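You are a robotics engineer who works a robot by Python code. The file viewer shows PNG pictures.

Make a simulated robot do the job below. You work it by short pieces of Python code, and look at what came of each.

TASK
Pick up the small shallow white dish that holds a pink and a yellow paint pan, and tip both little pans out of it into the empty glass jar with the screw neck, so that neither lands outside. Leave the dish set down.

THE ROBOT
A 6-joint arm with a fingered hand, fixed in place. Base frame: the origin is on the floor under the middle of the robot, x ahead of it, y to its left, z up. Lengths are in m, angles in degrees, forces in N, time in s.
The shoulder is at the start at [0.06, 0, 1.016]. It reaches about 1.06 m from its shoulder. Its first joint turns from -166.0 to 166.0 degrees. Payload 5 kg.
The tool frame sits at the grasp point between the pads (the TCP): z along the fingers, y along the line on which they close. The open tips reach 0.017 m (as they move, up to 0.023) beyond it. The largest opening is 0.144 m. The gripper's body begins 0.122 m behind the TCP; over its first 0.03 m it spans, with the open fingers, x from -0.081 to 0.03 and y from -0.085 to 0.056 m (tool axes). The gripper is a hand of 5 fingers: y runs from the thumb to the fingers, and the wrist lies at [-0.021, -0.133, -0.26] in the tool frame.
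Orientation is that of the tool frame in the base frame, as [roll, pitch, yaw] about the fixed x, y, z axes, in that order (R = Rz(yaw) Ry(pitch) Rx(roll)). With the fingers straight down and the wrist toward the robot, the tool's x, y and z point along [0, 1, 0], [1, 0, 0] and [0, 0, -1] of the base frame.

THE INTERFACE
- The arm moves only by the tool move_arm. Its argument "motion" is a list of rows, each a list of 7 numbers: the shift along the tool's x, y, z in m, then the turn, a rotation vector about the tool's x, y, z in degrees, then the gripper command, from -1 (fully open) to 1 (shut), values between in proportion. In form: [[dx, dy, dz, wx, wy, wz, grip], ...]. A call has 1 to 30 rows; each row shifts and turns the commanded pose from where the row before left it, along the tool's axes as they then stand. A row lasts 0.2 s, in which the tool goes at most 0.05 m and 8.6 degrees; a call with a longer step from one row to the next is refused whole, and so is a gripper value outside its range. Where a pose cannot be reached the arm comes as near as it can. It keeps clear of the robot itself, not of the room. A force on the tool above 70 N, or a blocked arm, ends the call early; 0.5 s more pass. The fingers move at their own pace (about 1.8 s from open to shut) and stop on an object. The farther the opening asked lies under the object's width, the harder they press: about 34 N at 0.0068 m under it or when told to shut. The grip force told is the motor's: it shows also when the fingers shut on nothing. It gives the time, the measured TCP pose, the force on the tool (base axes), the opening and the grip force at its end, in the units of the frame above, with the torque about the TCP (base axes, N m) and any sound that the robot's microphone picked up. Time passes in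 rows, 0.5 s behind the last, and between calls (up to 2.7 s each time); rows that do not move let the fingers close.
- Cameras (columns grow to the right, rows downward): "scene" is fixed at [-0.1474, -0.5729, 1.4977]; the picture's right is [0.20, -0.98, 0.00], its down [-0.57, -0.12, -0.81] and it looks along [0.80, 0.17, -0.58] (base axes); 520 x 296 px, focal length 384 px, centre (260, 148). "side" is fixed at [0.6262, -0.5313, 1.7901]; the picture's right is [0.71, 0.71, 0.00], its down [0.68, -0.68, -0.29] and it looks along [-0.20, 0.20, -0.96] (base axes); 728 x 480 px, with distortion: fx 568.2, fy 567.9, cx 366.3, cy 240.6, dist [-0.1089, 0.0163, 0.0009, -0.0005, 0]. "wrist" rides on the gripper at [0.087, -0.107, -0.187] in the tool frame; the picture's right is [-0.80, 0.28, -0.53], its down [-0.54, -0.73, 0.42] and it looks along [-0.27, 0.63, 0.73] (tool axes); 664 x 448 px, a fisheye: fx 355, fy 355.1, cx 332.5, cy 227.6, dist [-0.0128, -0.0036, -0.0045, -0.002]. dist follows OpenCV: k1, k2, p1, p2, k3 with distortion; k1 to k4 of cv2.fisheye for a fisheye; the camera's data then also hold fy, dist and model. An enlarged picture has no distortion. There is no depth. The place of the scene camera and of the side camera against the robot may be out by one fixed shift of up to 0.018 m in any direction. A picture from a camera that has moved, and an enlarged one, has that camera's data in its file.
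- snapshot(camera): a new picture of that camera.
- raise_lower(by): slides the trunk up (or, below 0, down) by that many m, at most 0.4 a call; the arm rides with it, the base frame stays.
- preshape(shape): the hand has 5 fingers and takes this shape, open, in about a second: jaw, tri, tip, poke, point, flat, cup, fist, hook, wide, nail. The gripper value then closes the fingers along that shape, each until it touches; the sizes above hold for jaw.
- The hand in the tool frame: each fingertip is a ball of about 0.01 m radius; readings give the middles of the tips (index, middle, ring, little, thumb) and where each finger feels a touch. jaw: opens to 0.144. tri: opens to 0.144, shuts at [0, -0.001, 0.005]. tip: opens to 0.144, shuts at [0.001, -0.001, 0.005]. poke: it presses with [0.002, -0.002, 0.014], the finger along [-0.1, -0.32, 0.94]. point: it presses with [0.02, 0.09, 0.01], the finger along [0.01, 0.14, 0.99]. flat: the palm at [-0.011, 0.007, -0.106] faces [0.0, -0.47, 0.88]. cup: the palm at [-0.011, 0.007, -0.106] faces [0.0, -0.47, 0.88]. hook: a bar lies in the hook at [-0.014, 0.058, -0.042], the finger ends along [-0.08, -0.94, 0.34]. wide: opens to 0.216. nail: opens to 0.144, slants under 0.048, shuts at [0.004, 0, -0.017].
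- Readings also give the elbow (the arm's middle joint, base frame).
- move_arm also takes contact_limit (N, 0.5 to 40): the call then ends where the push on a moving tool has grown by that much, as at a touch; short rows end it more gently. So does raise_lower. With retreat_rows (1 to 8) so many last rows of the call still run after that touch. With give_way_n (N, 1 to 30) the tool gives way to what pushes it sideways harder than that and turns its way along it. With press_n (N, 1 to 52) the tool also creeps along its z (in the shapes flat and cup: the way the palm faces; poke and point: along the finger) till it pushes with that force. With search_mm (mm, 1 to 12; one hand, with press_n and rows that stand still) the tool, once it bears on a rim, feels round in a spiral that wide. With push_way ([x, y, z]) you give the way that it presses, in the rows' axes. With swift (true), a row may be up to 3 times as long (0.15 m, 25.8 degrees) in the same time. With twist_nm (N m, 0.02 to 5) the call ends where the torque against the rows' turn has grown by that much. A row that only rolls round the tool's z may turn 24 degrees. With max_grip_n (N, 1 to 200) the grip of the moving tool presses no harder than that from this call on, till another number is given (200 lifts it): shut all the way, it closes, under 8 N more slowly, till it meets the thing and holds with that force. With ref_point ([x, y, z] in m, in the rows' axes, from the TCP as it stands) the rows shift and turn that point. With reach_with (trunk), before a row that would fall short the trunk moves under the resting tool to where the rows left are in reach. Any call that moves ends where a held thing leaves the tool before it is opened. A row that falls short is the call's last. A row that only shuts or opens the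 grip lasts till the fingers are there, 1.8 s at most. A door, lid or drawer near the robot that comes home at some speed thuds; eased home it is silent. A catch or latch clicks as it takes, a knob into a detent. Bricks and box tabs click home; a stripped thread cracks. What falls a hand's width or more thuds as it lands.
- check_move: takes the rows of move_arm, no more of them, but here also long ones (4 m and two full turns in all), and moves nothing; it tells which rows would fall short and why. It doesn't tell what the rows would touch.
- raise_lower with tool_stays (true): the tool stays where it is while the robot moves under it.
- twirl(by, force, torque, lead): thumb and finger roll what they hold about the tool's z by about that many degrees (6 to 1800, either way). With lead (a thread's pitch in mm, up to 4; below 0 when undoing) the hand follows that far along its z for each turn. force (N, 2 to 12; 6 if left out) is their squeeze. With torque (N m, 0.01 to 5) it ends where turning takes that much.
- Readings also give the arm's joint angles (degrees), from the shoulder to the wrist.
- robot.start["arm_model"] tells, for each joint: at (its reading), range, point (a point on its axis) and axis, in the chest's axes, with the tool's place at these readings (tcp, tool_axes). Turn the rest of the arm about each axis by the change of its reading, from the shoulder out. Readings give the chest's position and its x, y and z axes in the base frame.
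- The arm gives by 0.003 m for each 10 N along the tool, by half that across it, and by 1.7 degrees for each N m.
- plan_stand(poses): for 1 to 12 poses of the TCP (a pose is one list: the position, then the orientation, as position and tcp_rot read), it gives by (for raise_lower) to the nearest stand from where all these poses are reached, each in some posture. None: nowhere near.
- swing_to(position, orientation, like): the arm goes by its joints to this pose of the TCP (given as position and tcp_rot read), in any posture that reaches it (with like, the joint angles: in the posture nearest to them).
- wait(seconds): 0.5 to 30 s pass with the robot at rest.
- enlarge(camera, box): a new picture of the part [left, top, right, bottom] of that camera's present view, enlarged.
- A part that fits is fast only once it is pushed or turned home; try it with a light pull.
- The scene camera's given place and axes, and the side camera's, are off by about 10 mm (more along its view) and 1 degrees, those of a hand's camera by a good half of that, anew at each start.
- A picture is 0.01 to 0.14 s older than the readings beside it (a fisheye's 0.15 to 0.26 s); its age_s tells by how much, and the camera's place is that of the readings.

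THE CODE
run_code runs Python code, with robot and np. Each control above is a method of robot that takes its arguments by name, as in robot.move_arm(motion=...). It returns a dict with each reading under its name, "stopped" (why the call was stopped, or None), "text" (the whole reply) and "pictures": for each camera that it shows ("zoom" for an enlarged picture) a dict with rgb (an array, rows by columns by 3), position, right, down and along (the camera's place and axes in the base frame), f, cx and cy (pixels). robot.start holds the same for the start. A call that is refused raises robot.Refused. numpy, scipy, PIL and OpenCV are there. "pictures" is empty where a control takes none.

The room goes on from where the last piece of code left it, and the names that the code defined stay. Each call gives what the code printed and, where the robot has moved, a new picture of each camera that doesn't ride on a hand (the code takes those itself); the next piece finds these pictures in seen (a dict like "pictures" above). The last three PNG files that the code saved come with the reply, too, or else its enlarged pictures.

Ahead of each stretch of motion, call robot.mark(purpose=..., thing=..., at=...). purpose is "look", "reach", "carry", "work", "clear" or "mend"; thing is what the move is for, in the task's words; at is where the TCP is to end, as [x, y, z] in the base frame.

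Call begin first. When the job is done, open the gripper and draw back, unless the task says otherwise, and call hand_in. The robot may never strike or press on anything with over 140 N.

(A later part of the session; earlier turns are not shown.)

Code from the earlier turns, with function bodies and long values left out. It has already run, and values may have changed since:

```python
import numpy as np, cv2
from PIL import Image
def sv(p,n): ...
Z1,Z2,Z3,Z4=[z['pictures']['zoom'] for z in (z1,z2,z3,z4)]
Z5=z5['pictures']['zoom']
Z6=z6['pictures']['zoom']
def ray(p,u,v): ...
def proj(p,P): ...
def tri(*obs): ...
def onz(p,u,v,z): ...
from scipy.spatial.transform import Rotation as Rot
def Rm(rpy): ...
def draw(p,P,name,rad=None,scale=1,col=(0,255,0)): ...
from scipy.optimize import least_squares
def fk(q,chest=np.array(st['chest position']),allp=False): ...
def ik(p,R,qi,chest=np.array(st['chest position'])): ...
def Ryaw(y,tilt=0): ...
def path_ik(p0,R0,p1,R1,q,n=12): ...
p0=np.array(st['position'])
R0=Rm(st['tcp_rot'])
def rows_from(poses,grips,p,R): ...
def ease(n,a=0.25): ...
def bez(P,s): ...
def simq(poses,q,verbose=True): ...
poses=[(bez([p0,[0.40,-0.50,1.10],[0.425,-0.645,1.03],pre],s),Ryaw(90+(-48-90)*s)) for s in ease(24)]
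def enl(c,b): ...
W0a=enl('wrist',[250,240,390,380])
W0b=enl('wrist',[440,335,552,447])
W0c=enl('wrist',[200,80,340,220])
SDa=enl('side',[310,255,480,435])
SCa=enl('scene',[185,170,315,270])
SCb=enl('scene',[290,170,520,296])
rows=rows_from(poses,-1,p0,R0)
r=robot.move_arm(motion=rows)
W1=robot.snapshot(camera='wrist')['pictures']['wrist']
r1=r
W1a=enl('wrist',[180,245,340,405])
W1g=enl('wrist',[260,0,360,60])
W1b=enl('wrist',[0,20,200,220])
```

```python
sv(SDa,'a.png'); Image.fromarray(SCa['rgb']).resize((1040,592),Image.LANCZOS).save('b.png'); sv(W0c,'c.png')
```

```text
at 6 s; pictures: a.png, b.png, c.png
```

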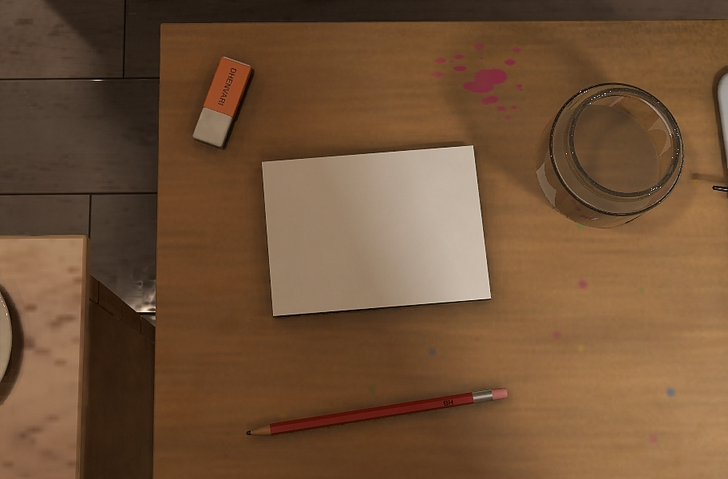

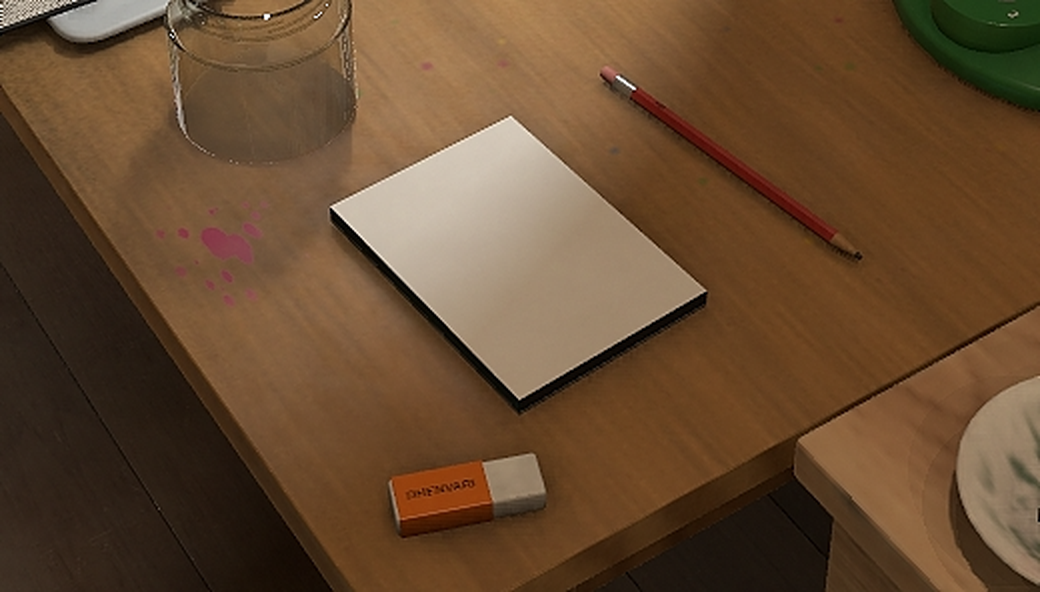

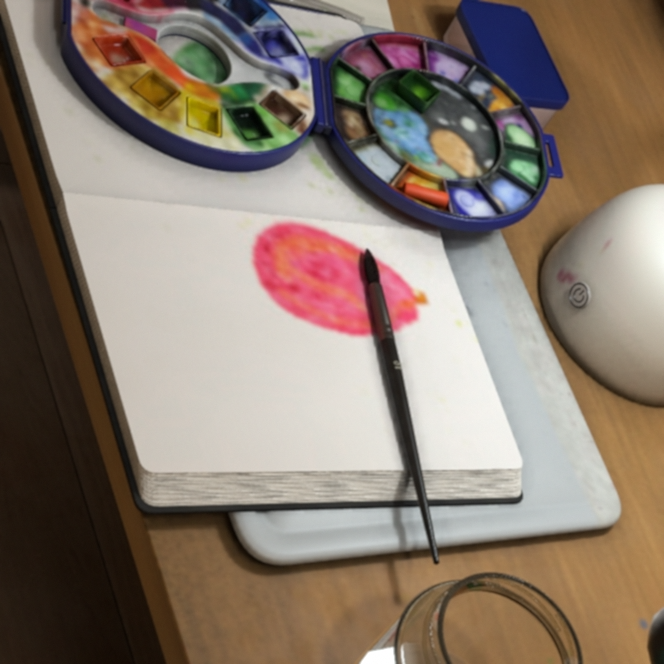

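```python
def h(u,v): return ((u+.5)/2-.5,(v+.5)/2-.5)
OBS={
'pink':[('sd',Z1,372,190.5),('sc',Z2,233,163.5),('w',Z5,252,325),('w',W1a,443,329)],
'yellow':[('sd',Z1,363,271.5),('sc',Z2,272,144),('w',Z5,307,284),('w',W1a,350,277)],
'cloth1':[('sd',Z1,142,174),('sc',SCb,*h(361,575)),('w',Z5,327,656),('w',W0b,24,546),('w',W1a,538,86)],
'cloth2':[('sc',SCb,*h(687,365)),('w',W0b,239,324),('w',W1b,467,597)],
'knot':[('sd',Z1,339,461),('sc',Z2,358,124),('w',W1a,118,154)],
'ink1':[('sc',SCb,*h(863,206)),('w',W0b,346,179),('w',W1b,243,481)],
'ink2':[('w',W0b,431,343),('w',W1b,356,440)],
'ink3':[('sc',SCb,*h(912,447)),('w',W0b,363,461),('w',W1b,489,524)],
'nb1':[('sd',SDa,472.5,145.5),('sc',SCa,*h(331,207)),('w',W0a,234,154)],
'nb2':[('sd',SDa,491,298),('sc',SCa,*h(511,116)),('w',W0a,410,95)],
'nb3':[('sd',SDa,262,162),('sc',SCa,*h(520,400)),('w',W0a,371,478)],
'nb4':[('sd',SDa,273,316),('sc',SCa,*h(707,292))],
'pencil':[('sd',SDa,247,433),('sc',SCa,*h(861,258))],
'dot1':[('sd',SDa,583,284),('sc',SCa,*h(427,66)),('w',Z6,512,410)],
'dot2':[('sd',SDa,671,392),('sc',Z3,418,102),('w',Z6,626,230)],
'dot3':[('sd',SDa,432,352),('sc',SCa,*h(615,151)),('w',W0a,480,163)],
'dot4':[('sd',Z4,114,23),('sc',SCa,*h(183,233)),('w',W0a,79,124)],
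'brush':[('sd',Z4,604,325),('sc',Z3,237,114),('w',Z6,282,128)],
}
def corr(p,x):
    B=np.array([p['right'],p['down'],p['along']],float).T
    U,_,Vt=np.linalg.svd(B);B=U@Vt
    B2=B@Rot.from_rotvec(x[3:]).as_matrix()
    q=dict(p);q['position']=np.array(p['position'])+B@x[:3];q['right'],q['down'],q['along']=B2.T
    return q
CI={'sc':0,'sd':1,'w':2}
PLANES=[['knot','cloth1','cloth2'],['nb1','nb2','nb3','nb4'],['dot1','dot2','dot3','dot4'],['pink','yellow']]
def bundle(OBS,TIPS=[]):
    names=list(OBS); X0=np.array([tri(*[o[1:] for o in OBS[n]])[0] for n in names])
    def f(x):
        c=x[:18].reshape(3,6);X=x[18:].reshape(-1,3);r=[]
        for n,P in zip(names,X):
            for k,p,u,v in OBS[n]:
                r+=list((proj(corr(p,c[CI[k]]),P)[0]-[u,v])/max(1.2,p['f']*0.0008))
        for p,P,u,v,s in TIPS: r+=list((proj(corr(p,c[2]),P)[0]-[u,v])/s)
        for i,(a,b) in enumerate([(0.014,1),(0.014,1),(0.005,0.5)]):
            r+=list(c[i,:3]/a)+list(np.degrees(c[i,3:])/b)
        for pl in PLANES:
            z=np.array([X[names.index(n),2] for n in pl]); r+=list((z-z.mean())/0.001)
        return np.array(r)
    s=least_squares(f,np.r_[np.zeros(18),X0.ravel()],loss='soft_l1')
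    cov=np.linalg.inv(s.jac.T@s.jac); sig=np.sqrt(np.diag(cov))
    C=s.x[:18].reshape(3,6); X=dict(zip(names,s.x[18:].reshape(-1,3)))
    print('rms',np.sqrt((s.fun**2).mean())); print(np.c_[C[:,:3]*1000,np.degrees(C[:,3:])].round(2))
    for i,n in enumerate(names): print(n,X[n],(sig[18+3*i:21+3*i]*1000).round(1))
    return C,X
C,X=bundle(OBS)
tips1=np.array(r1['position'])+np.array(r1['fingertips'])@Rm(r1['tcp_rot']).T
draw(corr(W1,C[2]),tips1,'c.png',0.01,2)
s1=robot.snapshot(camera='scene')['pictures']['scene']; S1z=enl('scene',[310,170,420,285])
draw(corr(S1z,C[0]),tips1,'b.png',0.01,2)
```

```text
rms 0.35262004568294897
[[ 1.01 10.74  1.54  0.25  0.7  -0.04]
 [-3.42  7.11 15.34  0.44 -0.13  0.49]
 [ 1.87 -1.5  -1.34 -0.03 -0.06 -0.5 ]]
pink [ 0.4176 -0.6514  0.8162] [1.6 1.9 6.8]
yellow [ 0.4364 -0.6726  0.8158] [1.9 2.2 6.8]
cloth1 [ 0.35   -0.7082  0.8004] [1.9 2.4 6.8]
cloth2 [ 0.5073 -0.8747  0.8006] [3.7 4.5 7. ]
knot [ 0.4761 -0.7237  0.7992] [2.5 2.8 7. ]
ink1 [ 0.6413 -0.9902  0.8045] [5.4 6.4 7.4]
ink2 [ 0.5647 -1.0665  0.806 ] [5.3 7.6 7.5]
ink3 [ 0.466  -0.9656  0.8136] [4.1 5.5 7. ]
nb1 [ 0.5847 -0.3167  0.7484] [2.5 2.4 7.8]
nb2 [ 0.6633 -0.3852  0.7487] [3.  2.8 7.8]
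nb3 [ 0.4882 -0.4277  0.7484] [1.5 1.5 7.7]
nb4 [ 0.5668 -0.4964  0.7483] [2.3 2.1 7.7]
pencil [ 0.6074 -0.5619  0.7427] [2.7 2.5 7.8]
dot1 [ 0.7024 -0.3327  0.7393] [3.5 3.2 8.1]
dot2 [ 0.7911 -0.3449  0.7391] [4.3 3.8 8.2]
dot3 [ 0.6595 -0.4375  0.7389] [3.  2.7 8. ]
dot4 [ 0.5627 -0.2517  0.7393] [2.6 2.6 8.1]
brush [ 0.7219 -0.2267  0.763 ] [4.  3.8 8.2]
at 6 s; pictures: c.png, b.png
```

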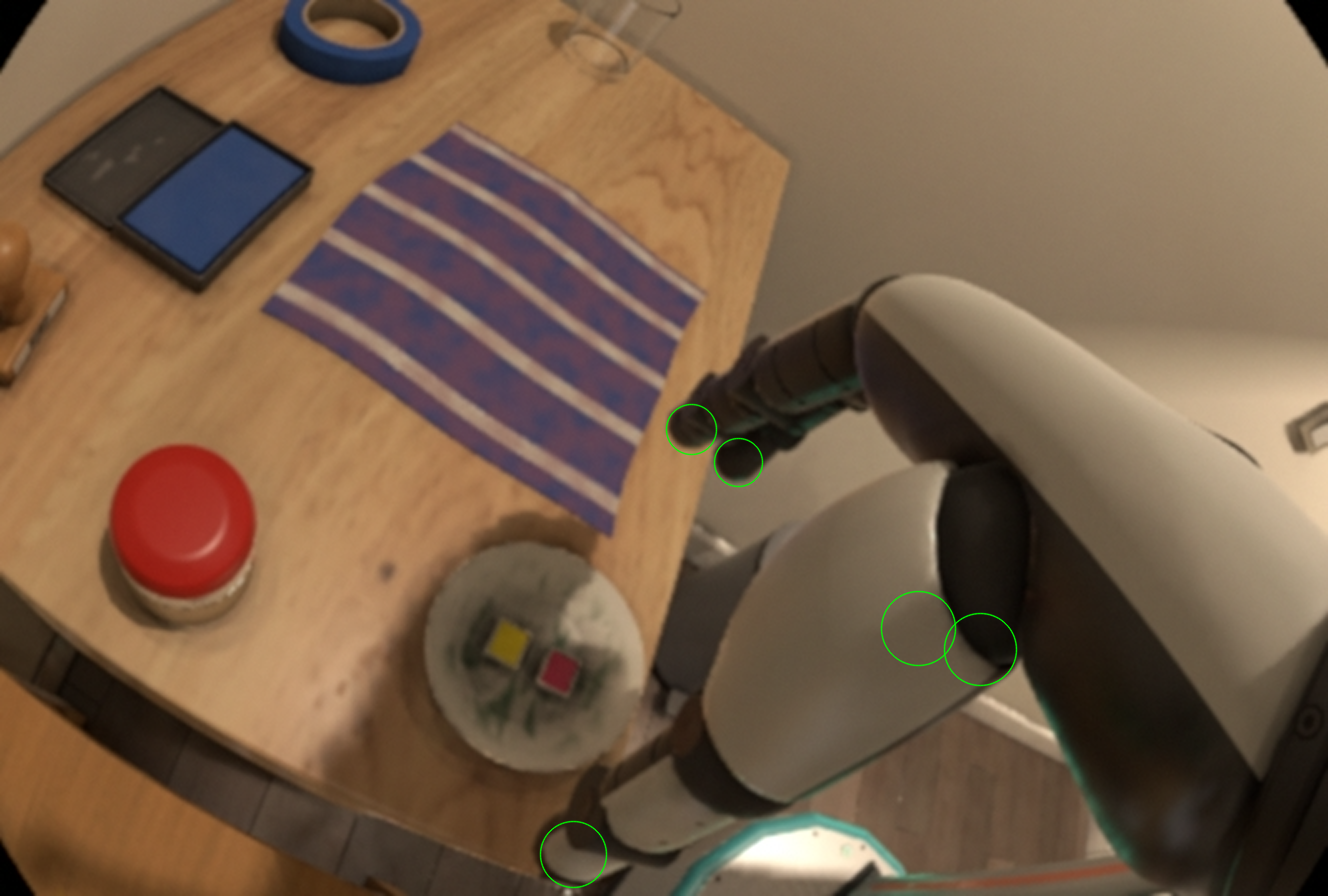

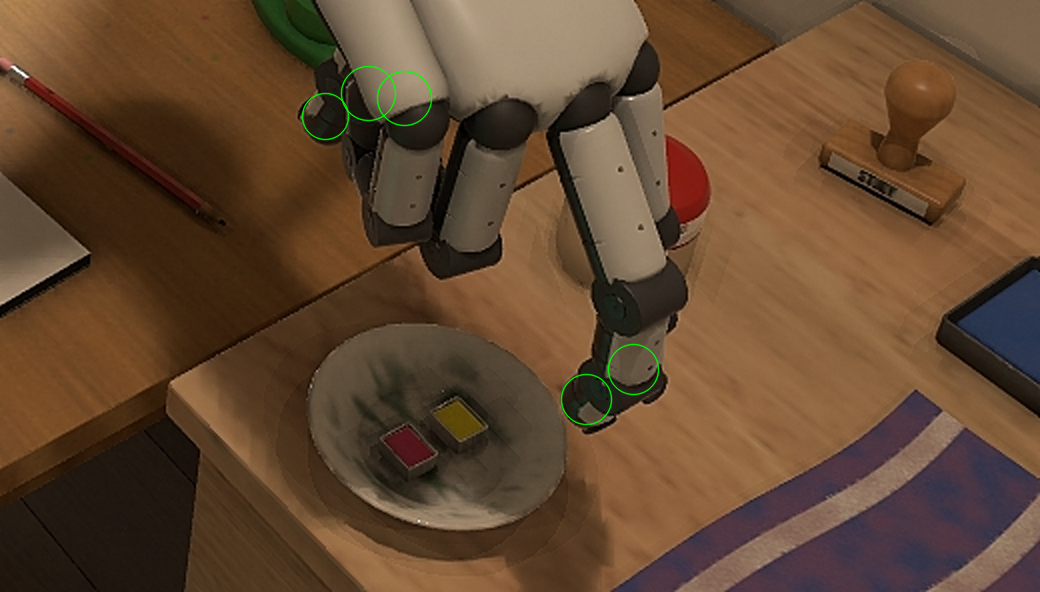

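```python
from scipy.ndimage import map_coordinates, gaussian_filter
def circ(c,r,n=90,R=np.eye(3)):
    a=np.linspace(0,2*np.pi,n,endpoint=False); return np.array(c)+r*np.c_[np.cos(a),np.sin(a),0*a]@R.T
def fitcirc(views,x0):
    def f(x):
        r=[]
        for p,uv in views:
            for u,v in uv:
                o,d=ray(p,u,v);P=o+d*(x[2]-o[2])/d[2]; r.append(np.linalg.norm(P[:2]-x[:2])-x[3])
        return np.array(r)*1000
    s=least_squares(f,x0,loss='soft_l1',f_scale=0.4); return s.x,np.sqrt((s.fun**2).mean())
def edges(p,P,feat,wd=8):
    uv=proj(p,P);c=uv.mean(0);out=[]
    F=gaussian_filter(feat(p['rgb'].astype(float)),1.0)
    t=np.roll(uv,-1,0)-np.roll(uv,1,0);n=np.c_[t[:,1],-t[:,0]];n/=np.linalg.norm(n,axis=1)[:,None];n*=np.sign(((uv-c)*n).sum(1))[:,None]
    s=np.arange(-wd,wd+.01,.25)
    for a,b in zip(uv,n):
        q=a+s[:,None]*b; g=np.gradient(map_coordinates(F,[q[:,1],q[:,0]],order=1)); out.append(q[np.argmin(g)])
    return np.array(out)
grey=lambda im: im[...,2]/(im[...,0]+5)*100+im[...,2]*0.3
V=[corr(Z1,C[1]),corr(Z2,C[0]),corr(Z5,C[2]),corr(W1a,C[2])]
x=np.array([0.427,-0.662,0.82,0.057])
for wd in (18,6):
    views=[(p,edges(p,circ(x[:3],x[3]),grey,wd)) for p in V]; x,e=fitcirc(views,x); print(x,e)
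DISH=x.copy()
def over(p,Ps,col=(0,255,0)):
    im=p['rgb'].copy()
    for uv in proj(p,Ps): cv2.circle(im,(int(round(uv[0])),int(round(uv[1]))),1,col,-1)
    return im
def tile(ims,name,H=480):
    Image.fromarray(np.hstack([cv2.resize(i,(int(i.shape[1]*H/i.shape[0]),H),interpolation=cv2.INTER_AREA if i.shape[0]>H else cv2.INTER_CUBIC) for i in ims])).save(name)
tile([over(p,circ(x[:3],x[3],45)) for p in (V[0],V[2],V[3])],'a.png')
VJ=[corr(Z4,C[1]),corr(Z3,C[0]),corr(Z6,C[2])]
jv=[(VJ[0],[(256,210),(380,84),(524,220),(400,347),(290,125),(480,122),(490,308),(300,308)]),(VJ[1],[(196,112),(306,107),(252,75),(252,143)]),(VJ[2],[(283,240),(365,145),(525,300),(445,392),(460,185),(335,345)])]
JAR,e=fitcirc(jv,[0.657,-0.256,0.825,0.035]);print(JAR,e)
tile([over(p,np.r_[circ(JAR[:3],JAR[3],45),circ(JAR[:3],JAR[3]-0.003,45),circ([*JAR[:2],0.739],0.043,45)]) for p in VJ],'b.png')
```

```text
[ 0.427  -0.6621  0.8232  0.0545] 0.7965543787394951
[ 0.4271 -0.6621  0.8232  0.0545] 0.29482169274543624
[ 0.6558 -0.2629  0.8239  0.0357] 0.843407406159058
at 6 s; pictures: a.png
```

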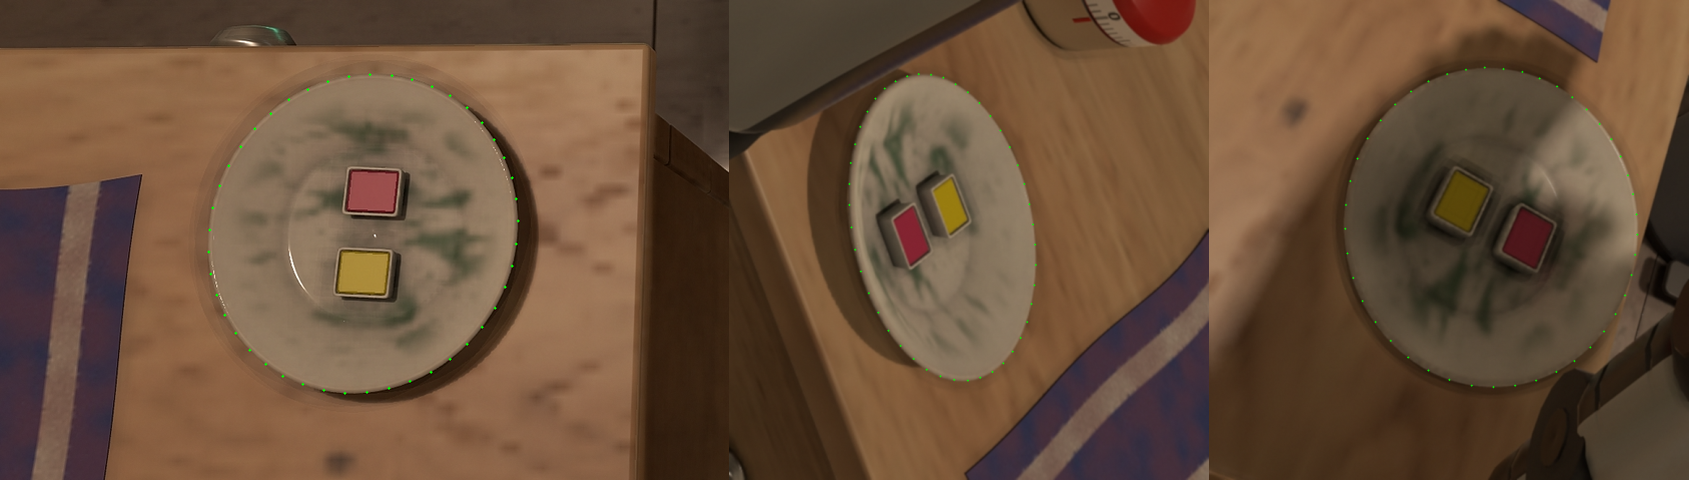

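View /workdir/runs/start0/b.png

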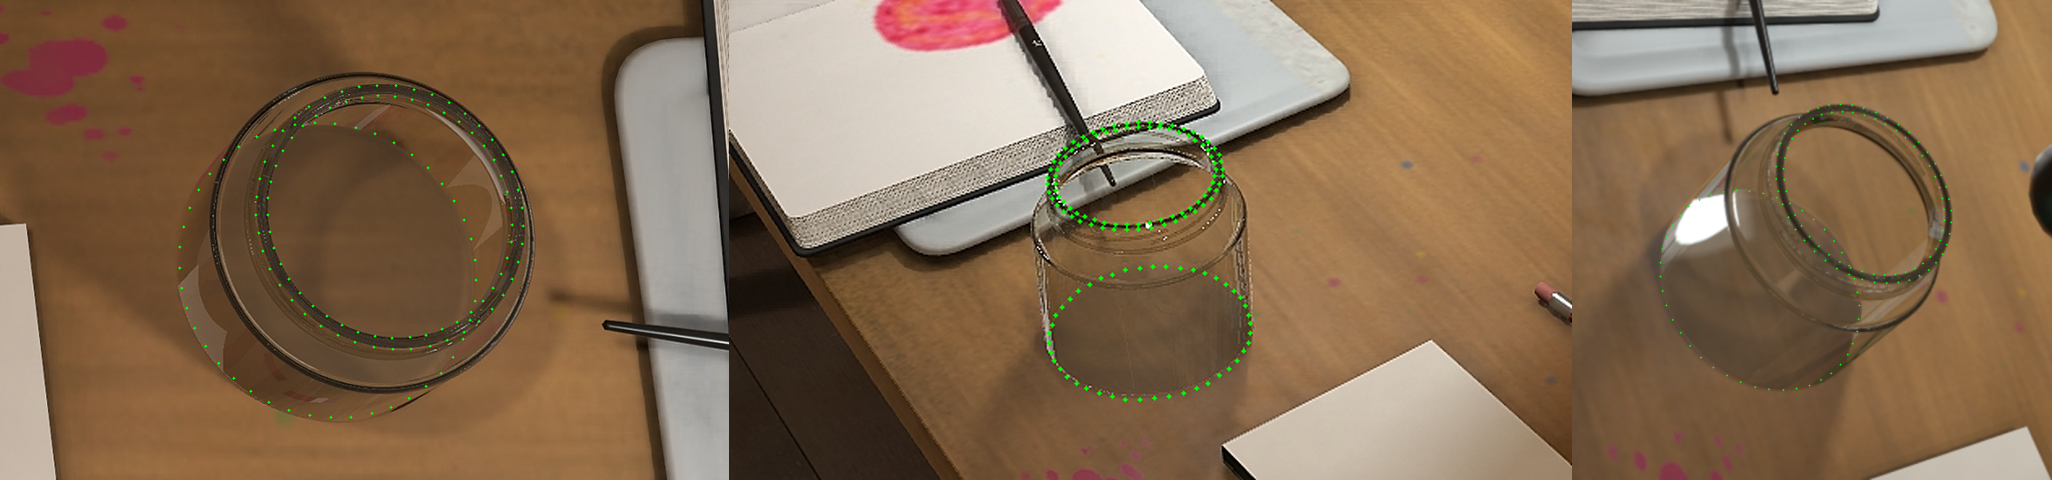

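```python
def cur(r): return np.array(r['position']),Rm(r['tcp_rot'])
def line(r,p1,R1,n,g0,g1=None,a=0.35,via=[]):
    p,R=cur(r); rv=Rot.from_matrix(R.T@R1).as_rotvec(); S=ease(n,a)
    poses=[(bez([p,*via,p1],s),R@Rot.from_rotvec(rv*s).as_matrix()) for s in S]
    g=g0 if g1 is None else g0+(g1-g0)*S
    return rows_from(poses,g,p,R)
tgt=np.array([DISH[0],DISH[1],0.858])
robot.mark(purpose='reach',thing='small shallow white dish',at=[float(DISH[0]),float(DISH[1]),0.831])
r=robot.move_arm(motion=line(r1,tgt,Ryaw(-48.3),6,-1,-0.74)); print(r['text']); r2=r
W2=robot.snapshot(camera='wrist')['pictures']['wrist']
W2a=enl('wrist',[200,170,400,370]); S2z=enl('scene',[305,190,405,285])
tips2=np.array(r['position'])+np.array(r['fingertips'])@Rm(r['tcp_rot']).T; print(tips2)
Image.fromarray(over(corr(W2a,C[2]),circ(DISH[:3],DISH[3],45))).save('a.png')
draw(corr(S2z,C[0]),tips2,'b.png',0.01,2)
```

```text
t: 8.5
position: [0.4256, -0.6635, 0.8587]
tcp_rot: [-180.0, -0.2, -48.3]
wrist_force: [0.3, 1.2, 0.0]
wrist_torque: [-0.01, -0.03, 0.0]
grip_width: 0.1257
finger_force: 0.1
shape: tri
fingertips: [[0.0121, 0.0716, 0.006], [-0.0123, 0.0711, 0.0064], [-0.0344, -0.01, -0.0793], [-0.0514, -0.0113, -0.0881], [-0.0003, -0.0745, 0.0048]]
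joint angles: [51.1, 54.2, 0.0, 51.1, -65.1, 90.6, 70.5]
elbow: [0.2525, -0.2418, 1.1904]
joints allow a turn about the tool's z of: [10.0, -70.0]
trunk travel left (down, up): [-0.425, 0.165]
chest position: [0.0015, -0.0011, 1.0155]
chest axes: [[1.0, 0.0, -0.0008], [0.0, 1.0, 0.0014], [0.0008, -0.0014, 1.0]]
[[ 0.3802 -0.7202  0.8527]
 [ 0.3643 -0.7016  0.8523]
 [ 0.41   -0.631   0.9379]
 [ 0.3996 -0.6174  0.9466]
 [ 0.481  -0.6137  0.8539]]
at 8 s; pictures: scene, side, a.png, b.png
```

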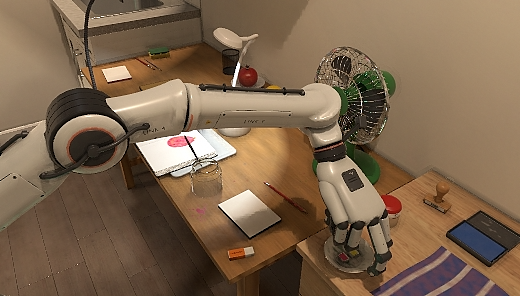

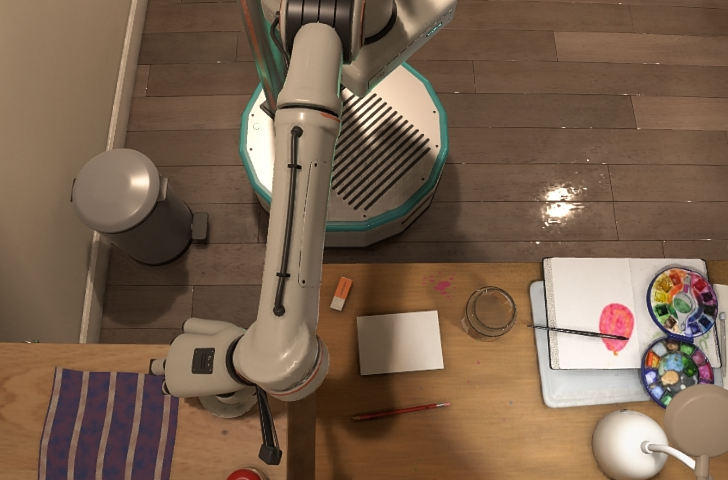

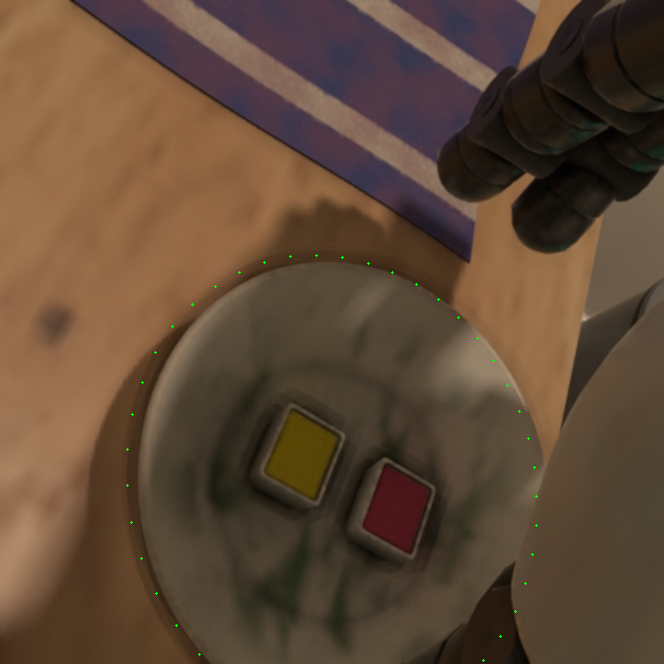

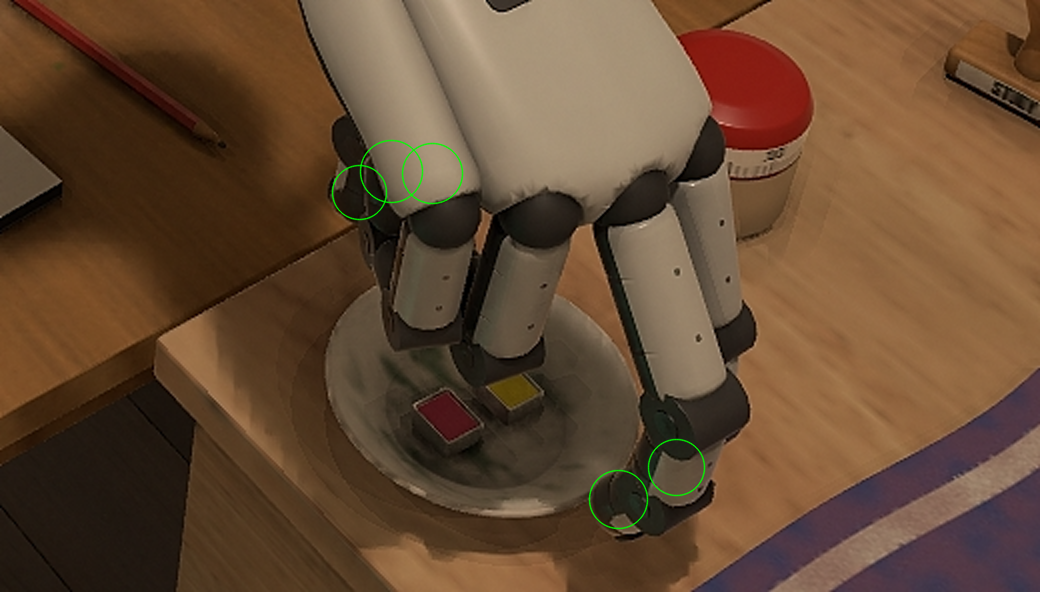

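```python
W2b=enl('wrist',[0,20,260,280])
OBS['pink'].append(('w',W2a,397,509)); OBS['yellow'].append(('w',W2a,303,455)); OBS['cloth1'].append(('w',W2a,470,262)); OBS['knot'].append(('w',W2a,55,323))
def posekey(p): return tuple(np.round(p['position'],4))
def bundle2(OBS,TIPS=[],quiet=False):
    names=list(OBS); X0=np.array([tri(*[o[1:] for o in OBS[n]])[0] for n in names])
    keys=sorted({posekey(o[1]) for n in names for o in OBS[n] if o[0]=='w'}); nk=len(keys); off=18+6*nk
    def f(x):
        c=x[:18].reshape(3,6);e=x[18:off].reshape(-1,6);X=x[off:].reshape(-1,3);r=[];cache={}
        for n,P in zip(names,X):
            for k,p,u,v in OBS[n]:
                if id(p) not in cache: cache[id(p)]=corr(p,c[CI[k]]+(e[keys.index(posekey(p))] if k=='w' else 0))
                r+=list((proj(cache[id(p)],P)[0]-[u,v])/max(1.2,p['f']*0.0008))
        for k,p,P,u,v,s in TIPS: r+=list((proj(corr(p,c[CI[k]]),P)[0]-[u,v])/s)
        for i,(a,b) in enumerate([(0.014,1),(0.014,1),(0.005,0.5)]):
            r+=list(c[i,:3]/a)+list(np.degrees(c[i,3:])/b)
        r+=list(e[:,:3].ravel()/0.0008)+list(np.degrees(e[:,3:]).ravel()/0.12)
        for pl in PLANES:
            z=np.array([X[names.index(n),2] for n in pl]); r+=list((z-z.mean())/0.001)
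        return np.array(r)
    s=least_squares(f,np.r_[np.zeros(off),X0.ravel()],loss='soft_l1')
    sig=np.sqrt(np.diag(np.linalg.inv(s.jac.T@s.jac)))
    C=s.x[:18].reshape(3,6); E=dict(zip(keys,s.x[18:off].reshape(-1,6))); X=dict(zip(names,s.x[off:].reshape(-1,3)))
    print('rms',np.sqrt((s.fun**2).mean())); print(np.c_[C[:,:3]*1000,np.degrees(C[:,3:])].round(2))
    for k,v in E.items(): print(k,(v[:3]*1000).round(1),np.degrees(v[3:]).round(2))
    for i,n in enumerate(names):
        if not quiet or n in('pink','yellow','knot','dot1','brush'): print(n,X[n],(sig[off+3*i:off+3+3*i]*1000).round(1))
    return C,E,X
TIPS=[('w',W2a,tips2[0],478,161,4),('w',W2a,tips2[1],552,213,4)]
C,E,X=bundle2(OBS,TIPS,True)
def cw(p): return corr(p,C[2]+E.get(posekey(p),0))
V=[corr(Z1,C[1]),corr(Z2,C[0]),cw(Z5),cw(W1a)]
x=DISH.copy()
for wd in (14,6):
    views=[(p,edges(p,circ(x[:3],x[3]),grey,wd)) for p in V]; x,e=fitcirc(views,x); print(x,e)
DISH=x.copy()
pp=cw(W2a); pp['rgb']=over(pp,circ(DISH[:3],DISH[3],45)); draw(pp,tips2,'a.png',0.01)
sv(W2b,'b.png')
```

```text
rms 0.3941032377110623
[[ 1.48 13.11  4.43  0.2   0.59 -0.11]
 [-1.92  6.81 19.61  0.42 -0.2   0.39]
 [-0.9  -0.18  1.07 -0.05 -0.13 -0.59]]
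(np.float64(0.251), np.float64(-0.1434), np.float64(1.3095)) [ 0.1 -0.1 -0.1] [ 0.02  0.   -0.03]
(np.float64(0.5638), np.float64(-0.6575), np.float64(1.0483)) [-1.  -0.6  0.1] [ 0.04 -0.07  0.01]
(np.float64(0.5701), np.float64(-0.6523), np.float64(1.1172)) [ 1.   0.6 -0.1] [-0.05  0.07 -0.01]
pink [ 0.4178 -0.6503  0.8125] [1.7 1.3 2.5]
yellow [ 0.4366 -0.6714  0.8123] [1.8 1.5 2.6]
knot [ 0.4763 -0.7225  0.7958] [2.1 1.8 2.8]
dot1 [ 0.7018 -0.3311  0.7353] [2.5 2.9 3.5]
brush [ 0.7211 -0.2251  0.7589] [3.  3.1 3.7]
[ 0.4272 -0.661   0.8196  0.0545] 0.5167227960891829
[ 0.4273 -0.661   0.8196  0.0545] 0.2996163287929602
at 8 s; pictures: a.png, b.png
```

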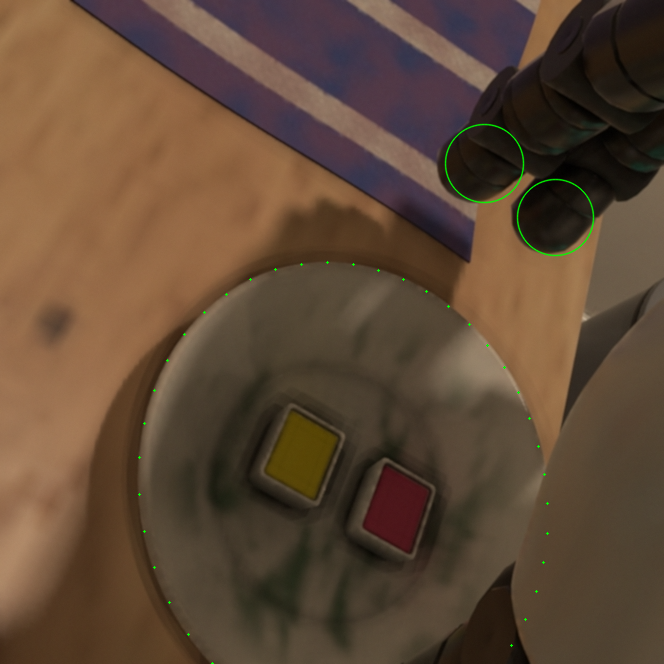

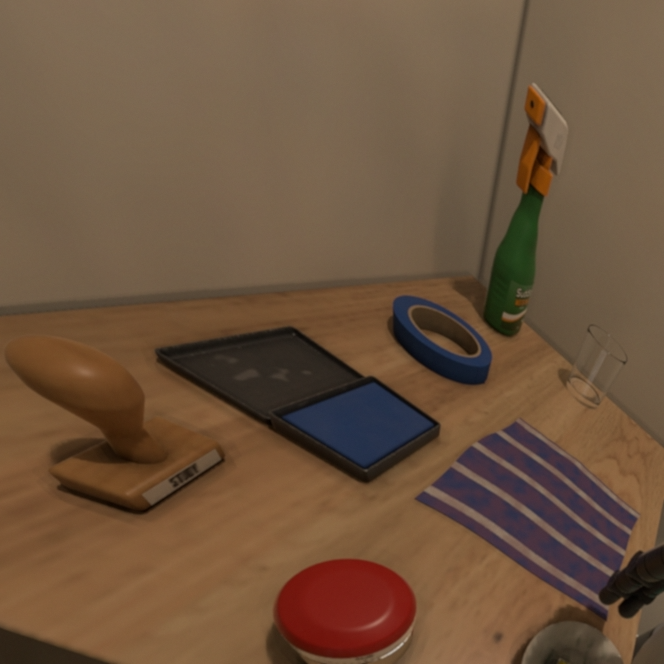

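```python
for n,(u,v) in {'ink1':(157,351),'ink2':(292,327),'ink3':(438,426),'cloth2':(416,497)}.items(): OBS[n].append(('w',W2b,u,v))
tgt=np.array([DISH[0]-0.0005,DISH[1]-0.0005,0.8255])
robot.mark(purpose='reach',thing='small shallow white dish',at=[float(a) for a in tgt])
r=robot.move_arm(motion=line(r2,tgt,Ryaw(-48.3),4,-0.74),contact_limit=6); print(r['text']); r3=r
W3=robot.snapshot(camera='wrist')['pictures']['wrist']
W3a=enl('wrist',[210,160,470,440]); S3z=enl('scene',[305,200,405,290])
tips3=np.array(r['position'])+np.array(r['fingertips'])@Rm(r['tcp_rot']).T; print(tips3)
pp=cw(W3a); pp['rgb']=over(pp,circ(DISH[:3],DISH[3],45)); draw(pp,tips3,'a.png',0.01)
draw(corr(S3z,C[0]),tips3,'b.png',0.01,2)
```

```text
t: 10.2
position: [0.4259, -0.6601, 0.8254]
tcp_rot: [-180.0, 0.0, -48.5]
wrist_force: [-0.5, -0.1, 0.7]
wrist_torque: [0.05, -0.02, 0.03]
grip_width: 0.1257
finger_force: 0.2
shape: tri
fingertips: [[0.0121, 0.0716, 0.006], [-0.0123, 0.0711, 0.0064], [-0.0344, -0.01, -0.0793], [-0.0514, -0.0113, -0.0881], [-0.0003, -0.0745, 0.0048]]
joint angles: [50.9, 55.6, 0.0, 53.4, -64.4, 87.3, 74.3]
elbow: [0.2587, -0.2429, 1.184]
joints allow a turn about the tool's z of: [20.0, -70.0]
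trunk travel left (down, up): [-0.425, 0.165]
chest position: [0.0015, -0.0012, 1.0155]
chest axes: [[1.0, 0.0, -0.0009], [0.0, 1.0, 0.0014], [0.0009, -0.0014, 1.0]]
[[ 0.3803 -0.7166  0.8194]
 [ 0.3645 -0.698   0.819 ]
 [ 0.4106 -0.6277  0.9047]
 [ 0.4003 -0.6141  0.9135]
 [ 0.4815 -0.6105  0.8206]]
at 10 s; pictures: scene, side, a.png, b.png
```

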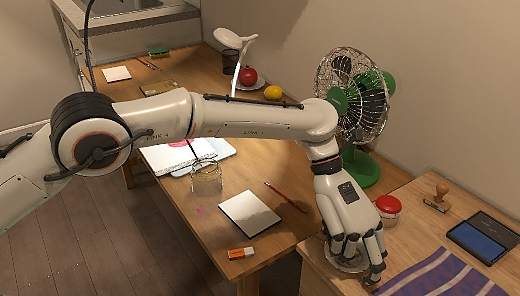

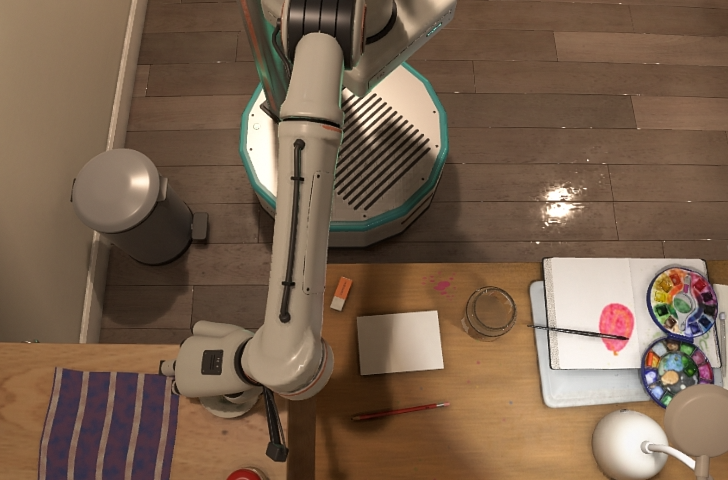

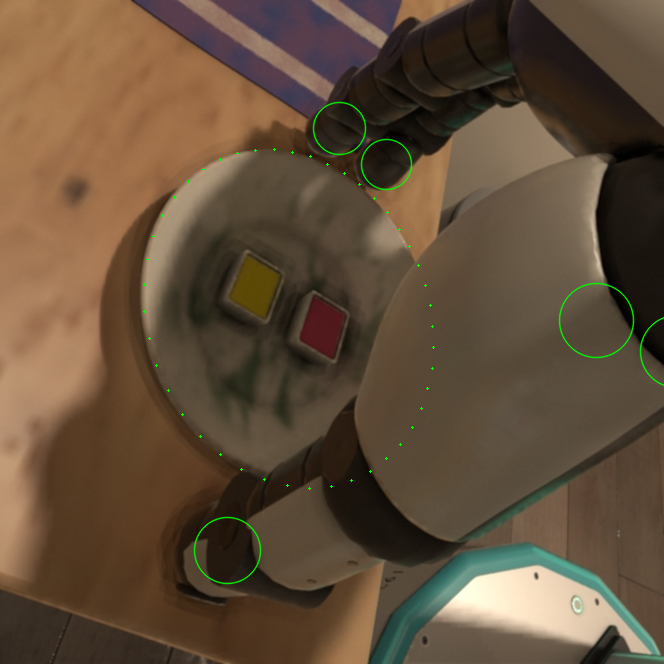

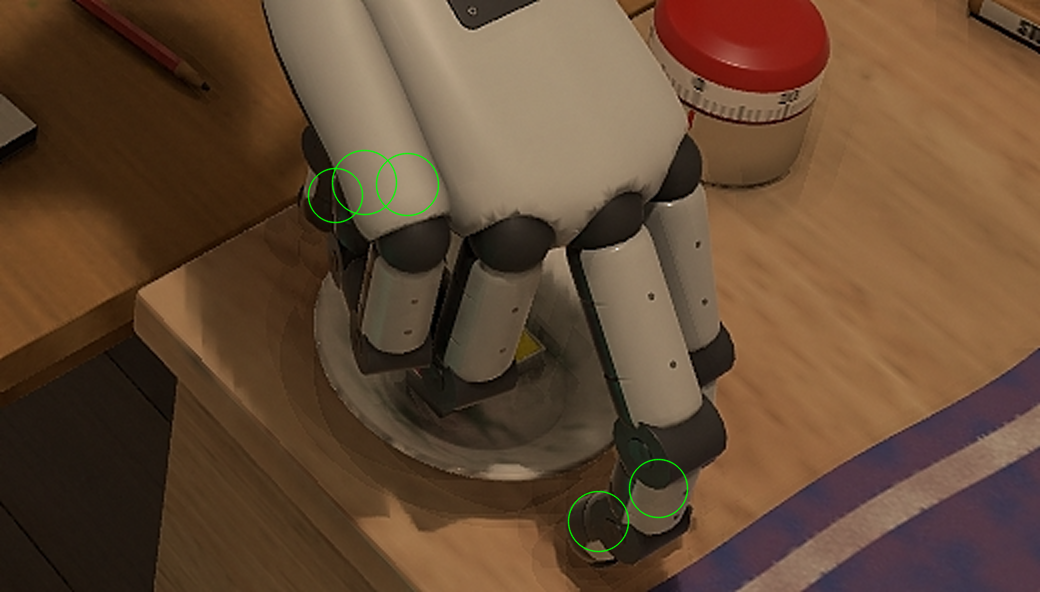

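```python
OBS['pink'].append(('w',W3a,323,325)); OBS['yellow'].append(('w',W3a,255,287)); OBS['knot'].append(('w',W3a,76,189))
r=robot.move_arm(motion=[[0,0,0,0,0,0,-0.55],[0,0,0,0,0,0,1],[0,0,0,0,0,0,1]],max_grip_n=10); print(r['text']); r4=r
W4a=enl('wrist',[210,160,470,440]); S4z=enl('scene',[305,200,405,290])
tips4=np.array(r['position'])+np.array(r['fingertips'])@Rm(r['tcp_rot']).T; print(tips4)
pp=cw(W4a); pp['rgb']=over(pp,circ(DISH[:3],DISH[3],45)); draw(pp,tips4,'a.png',0.01)
pp=corr(S4z,C[0]); pp['rgb']=over(pp,circ(DISH[:3],DISH[3],45)); draw(pp,tips4,'b.png',0.01,2)
```

```text
t: 12.1
position: [0.4262, -0.6604, 0.8252]
tcp_rot: [-180.0, 0.0, -48.5]
wrist_force: [1.2, -0.2, -0.4]
mean force: [0.08, -0.16, -0.05]
wrist_torque: [-0.01, -0.03, 0.02]
grip_width: 0.105
finger_force: 9.5
shape: tri
fingertips: [[0.0117, 0.0583, 0.0064], [-0.0119, 0.0611, 0.0059], [-0.0344, -0.01, -0.0793], [-0.0514, -0.0113, -0.0881], [-0.0002, -0.0662, 0.004]]
touch: [[0.0101, 0.0507, 0.0041], -, -, -, [0.0015, -0.0568, 0.0007]]
joint angles: [50.9, 55.7, 0.0, 53.2, -64.4, 87.4, 74.2]
elbow: [0.2578, -0.2427, 1.1814]
joints allow a turn about the tool's z of: [20.0, -70.0]
trunk travel left (down, up): [-0.425, 0.165]
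chest position: [0.0015, -0.0012, 1.0155]
chest axes: [[1.0, 0.0, -0.0009], [0.0, 1.0, 0.0015], [0.0009, -0.0015, 1.0]]
[[ 0.3903 -0.7078  0.8188]
 [ 0.3726 -0.692   0.8193]
 [ 0.4109 -0.628   0.9045]
 [ 0.4006 -0.6144  0.9133]
 [ 0.4756 -0.6164  0.8212]]
at 12 s; pictures: scene, side, a.png, b.png
```

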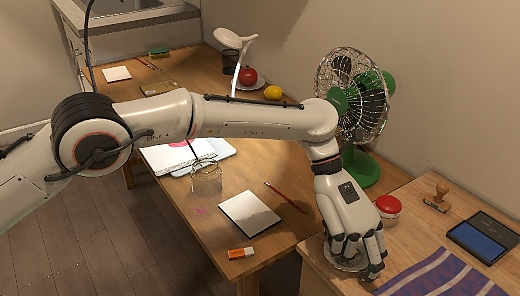

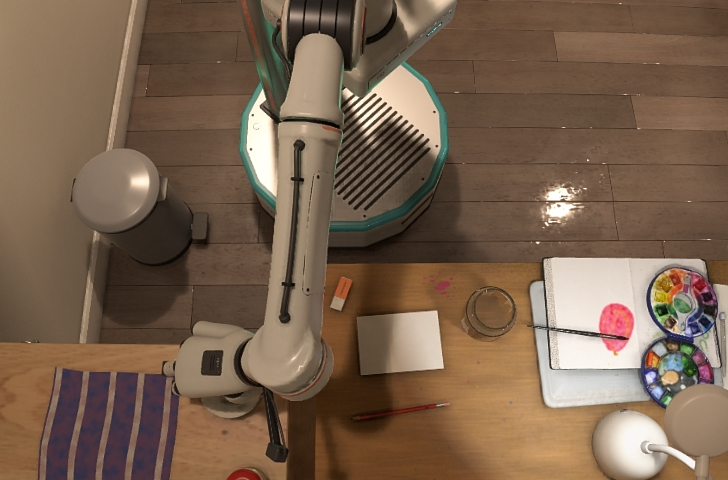

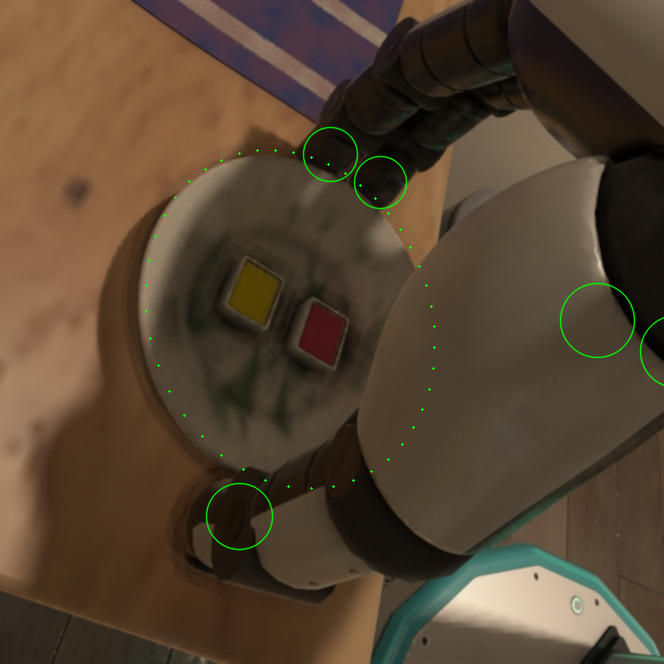

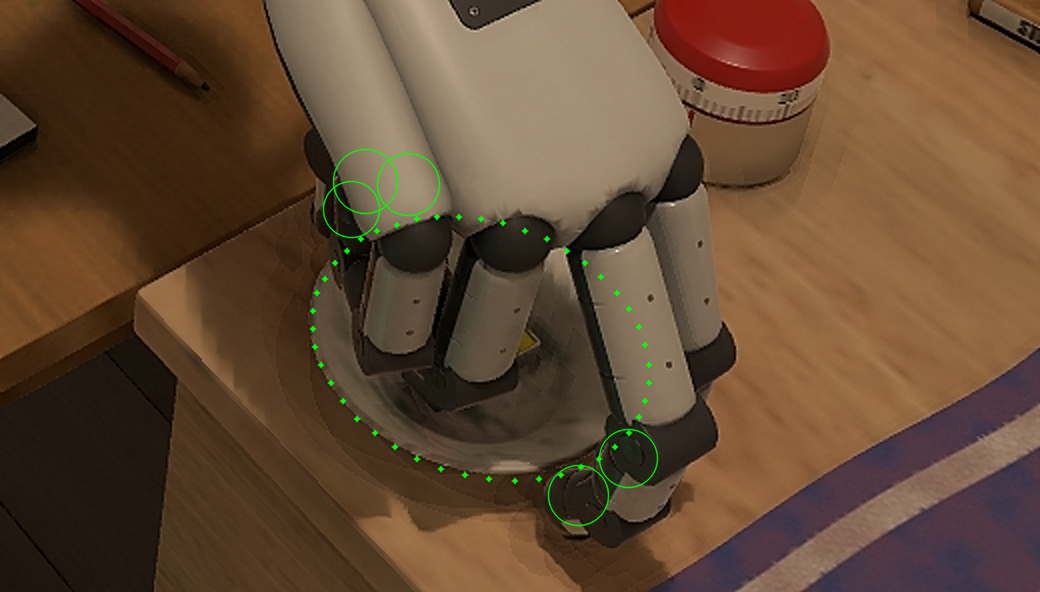

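```python
r=robot.move_arm(motion=[[0,0,0,0,0,0,1],[0,0,0,0,0,0,1]],max_grip_n=20); print(r['text']); r4=r
W4a=enl('wrist',[210,160,470,440]); W4t=enl('wrist',[310,190,400,280])
tips4=np.array(r['position'])+np.array(r['fingertips'])@Rm(r['tcp_rot']).T; print(tips4)
pp=cw(W4a); pp['rgb']=over(pp,circ(DISH[:3],DISH[3],45)); draw(pp,tips4,'a.png',0.01)
Image.fromarray(np.clip(W4t['rgb']*1.8,0,255).astype(np.uint8)).save('b.png')
```

```text
t: 13.0
position: [0.4261, -0.6604, 0.8249]
tcp_rot: [-180.0, 0.0, -48.5]
wrist_force: [-0.5, 0.1, 0.2]
mean force: [0.12, 0.15, 0.11]
wrist_torque: [0.0, 0.02, 0.01]
grip_width: 0.1
finger_force: 19.4
shape: tri
fingertips: [[0.0117, 0.0583, 0.0064], [-0.0125, 0.0569, 0.005], [-0.0345, -0.009, -0.091], [-0.052, -0.0094, -0.0979], [-0.0002, -0.0632, 0.0036]]
touch: [[0.0112, 0.0516, 0.0033], [-0.0111, 0.0508, 0.0042], -, -, [0.0017, -0.0559, 0.0017]]
joint angles: [50.9, 55.7, 0.0, 53.2, -64.4, 87.4, 74.3]
elbow: [0.2578, -0.2427, 1.1814]
joints allow a turn about the tool's z of: [20.0, -70.0]
trunk travel left (down, up): [-0.425, 0.165]
chest position: [0.0015, -0.0012, 1.0154]
chest axes: [[1.0, 0.0, -0.0009], [0.0, 1.0, 0.0015], [0.0009, -0.0015, 1.0]]
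[[ 0.3902 -0.7078  0.8185]
 [ 0.3752 -0.6887  0.8199]
 [ 0.41   -0.6286  0.9159]
 [ 0.3987 -0.6152  0.9228]
 [ 0.4733 -0.6184  0.8213]]
at 13 s; pictures: scene, side, a.png, b.png
```

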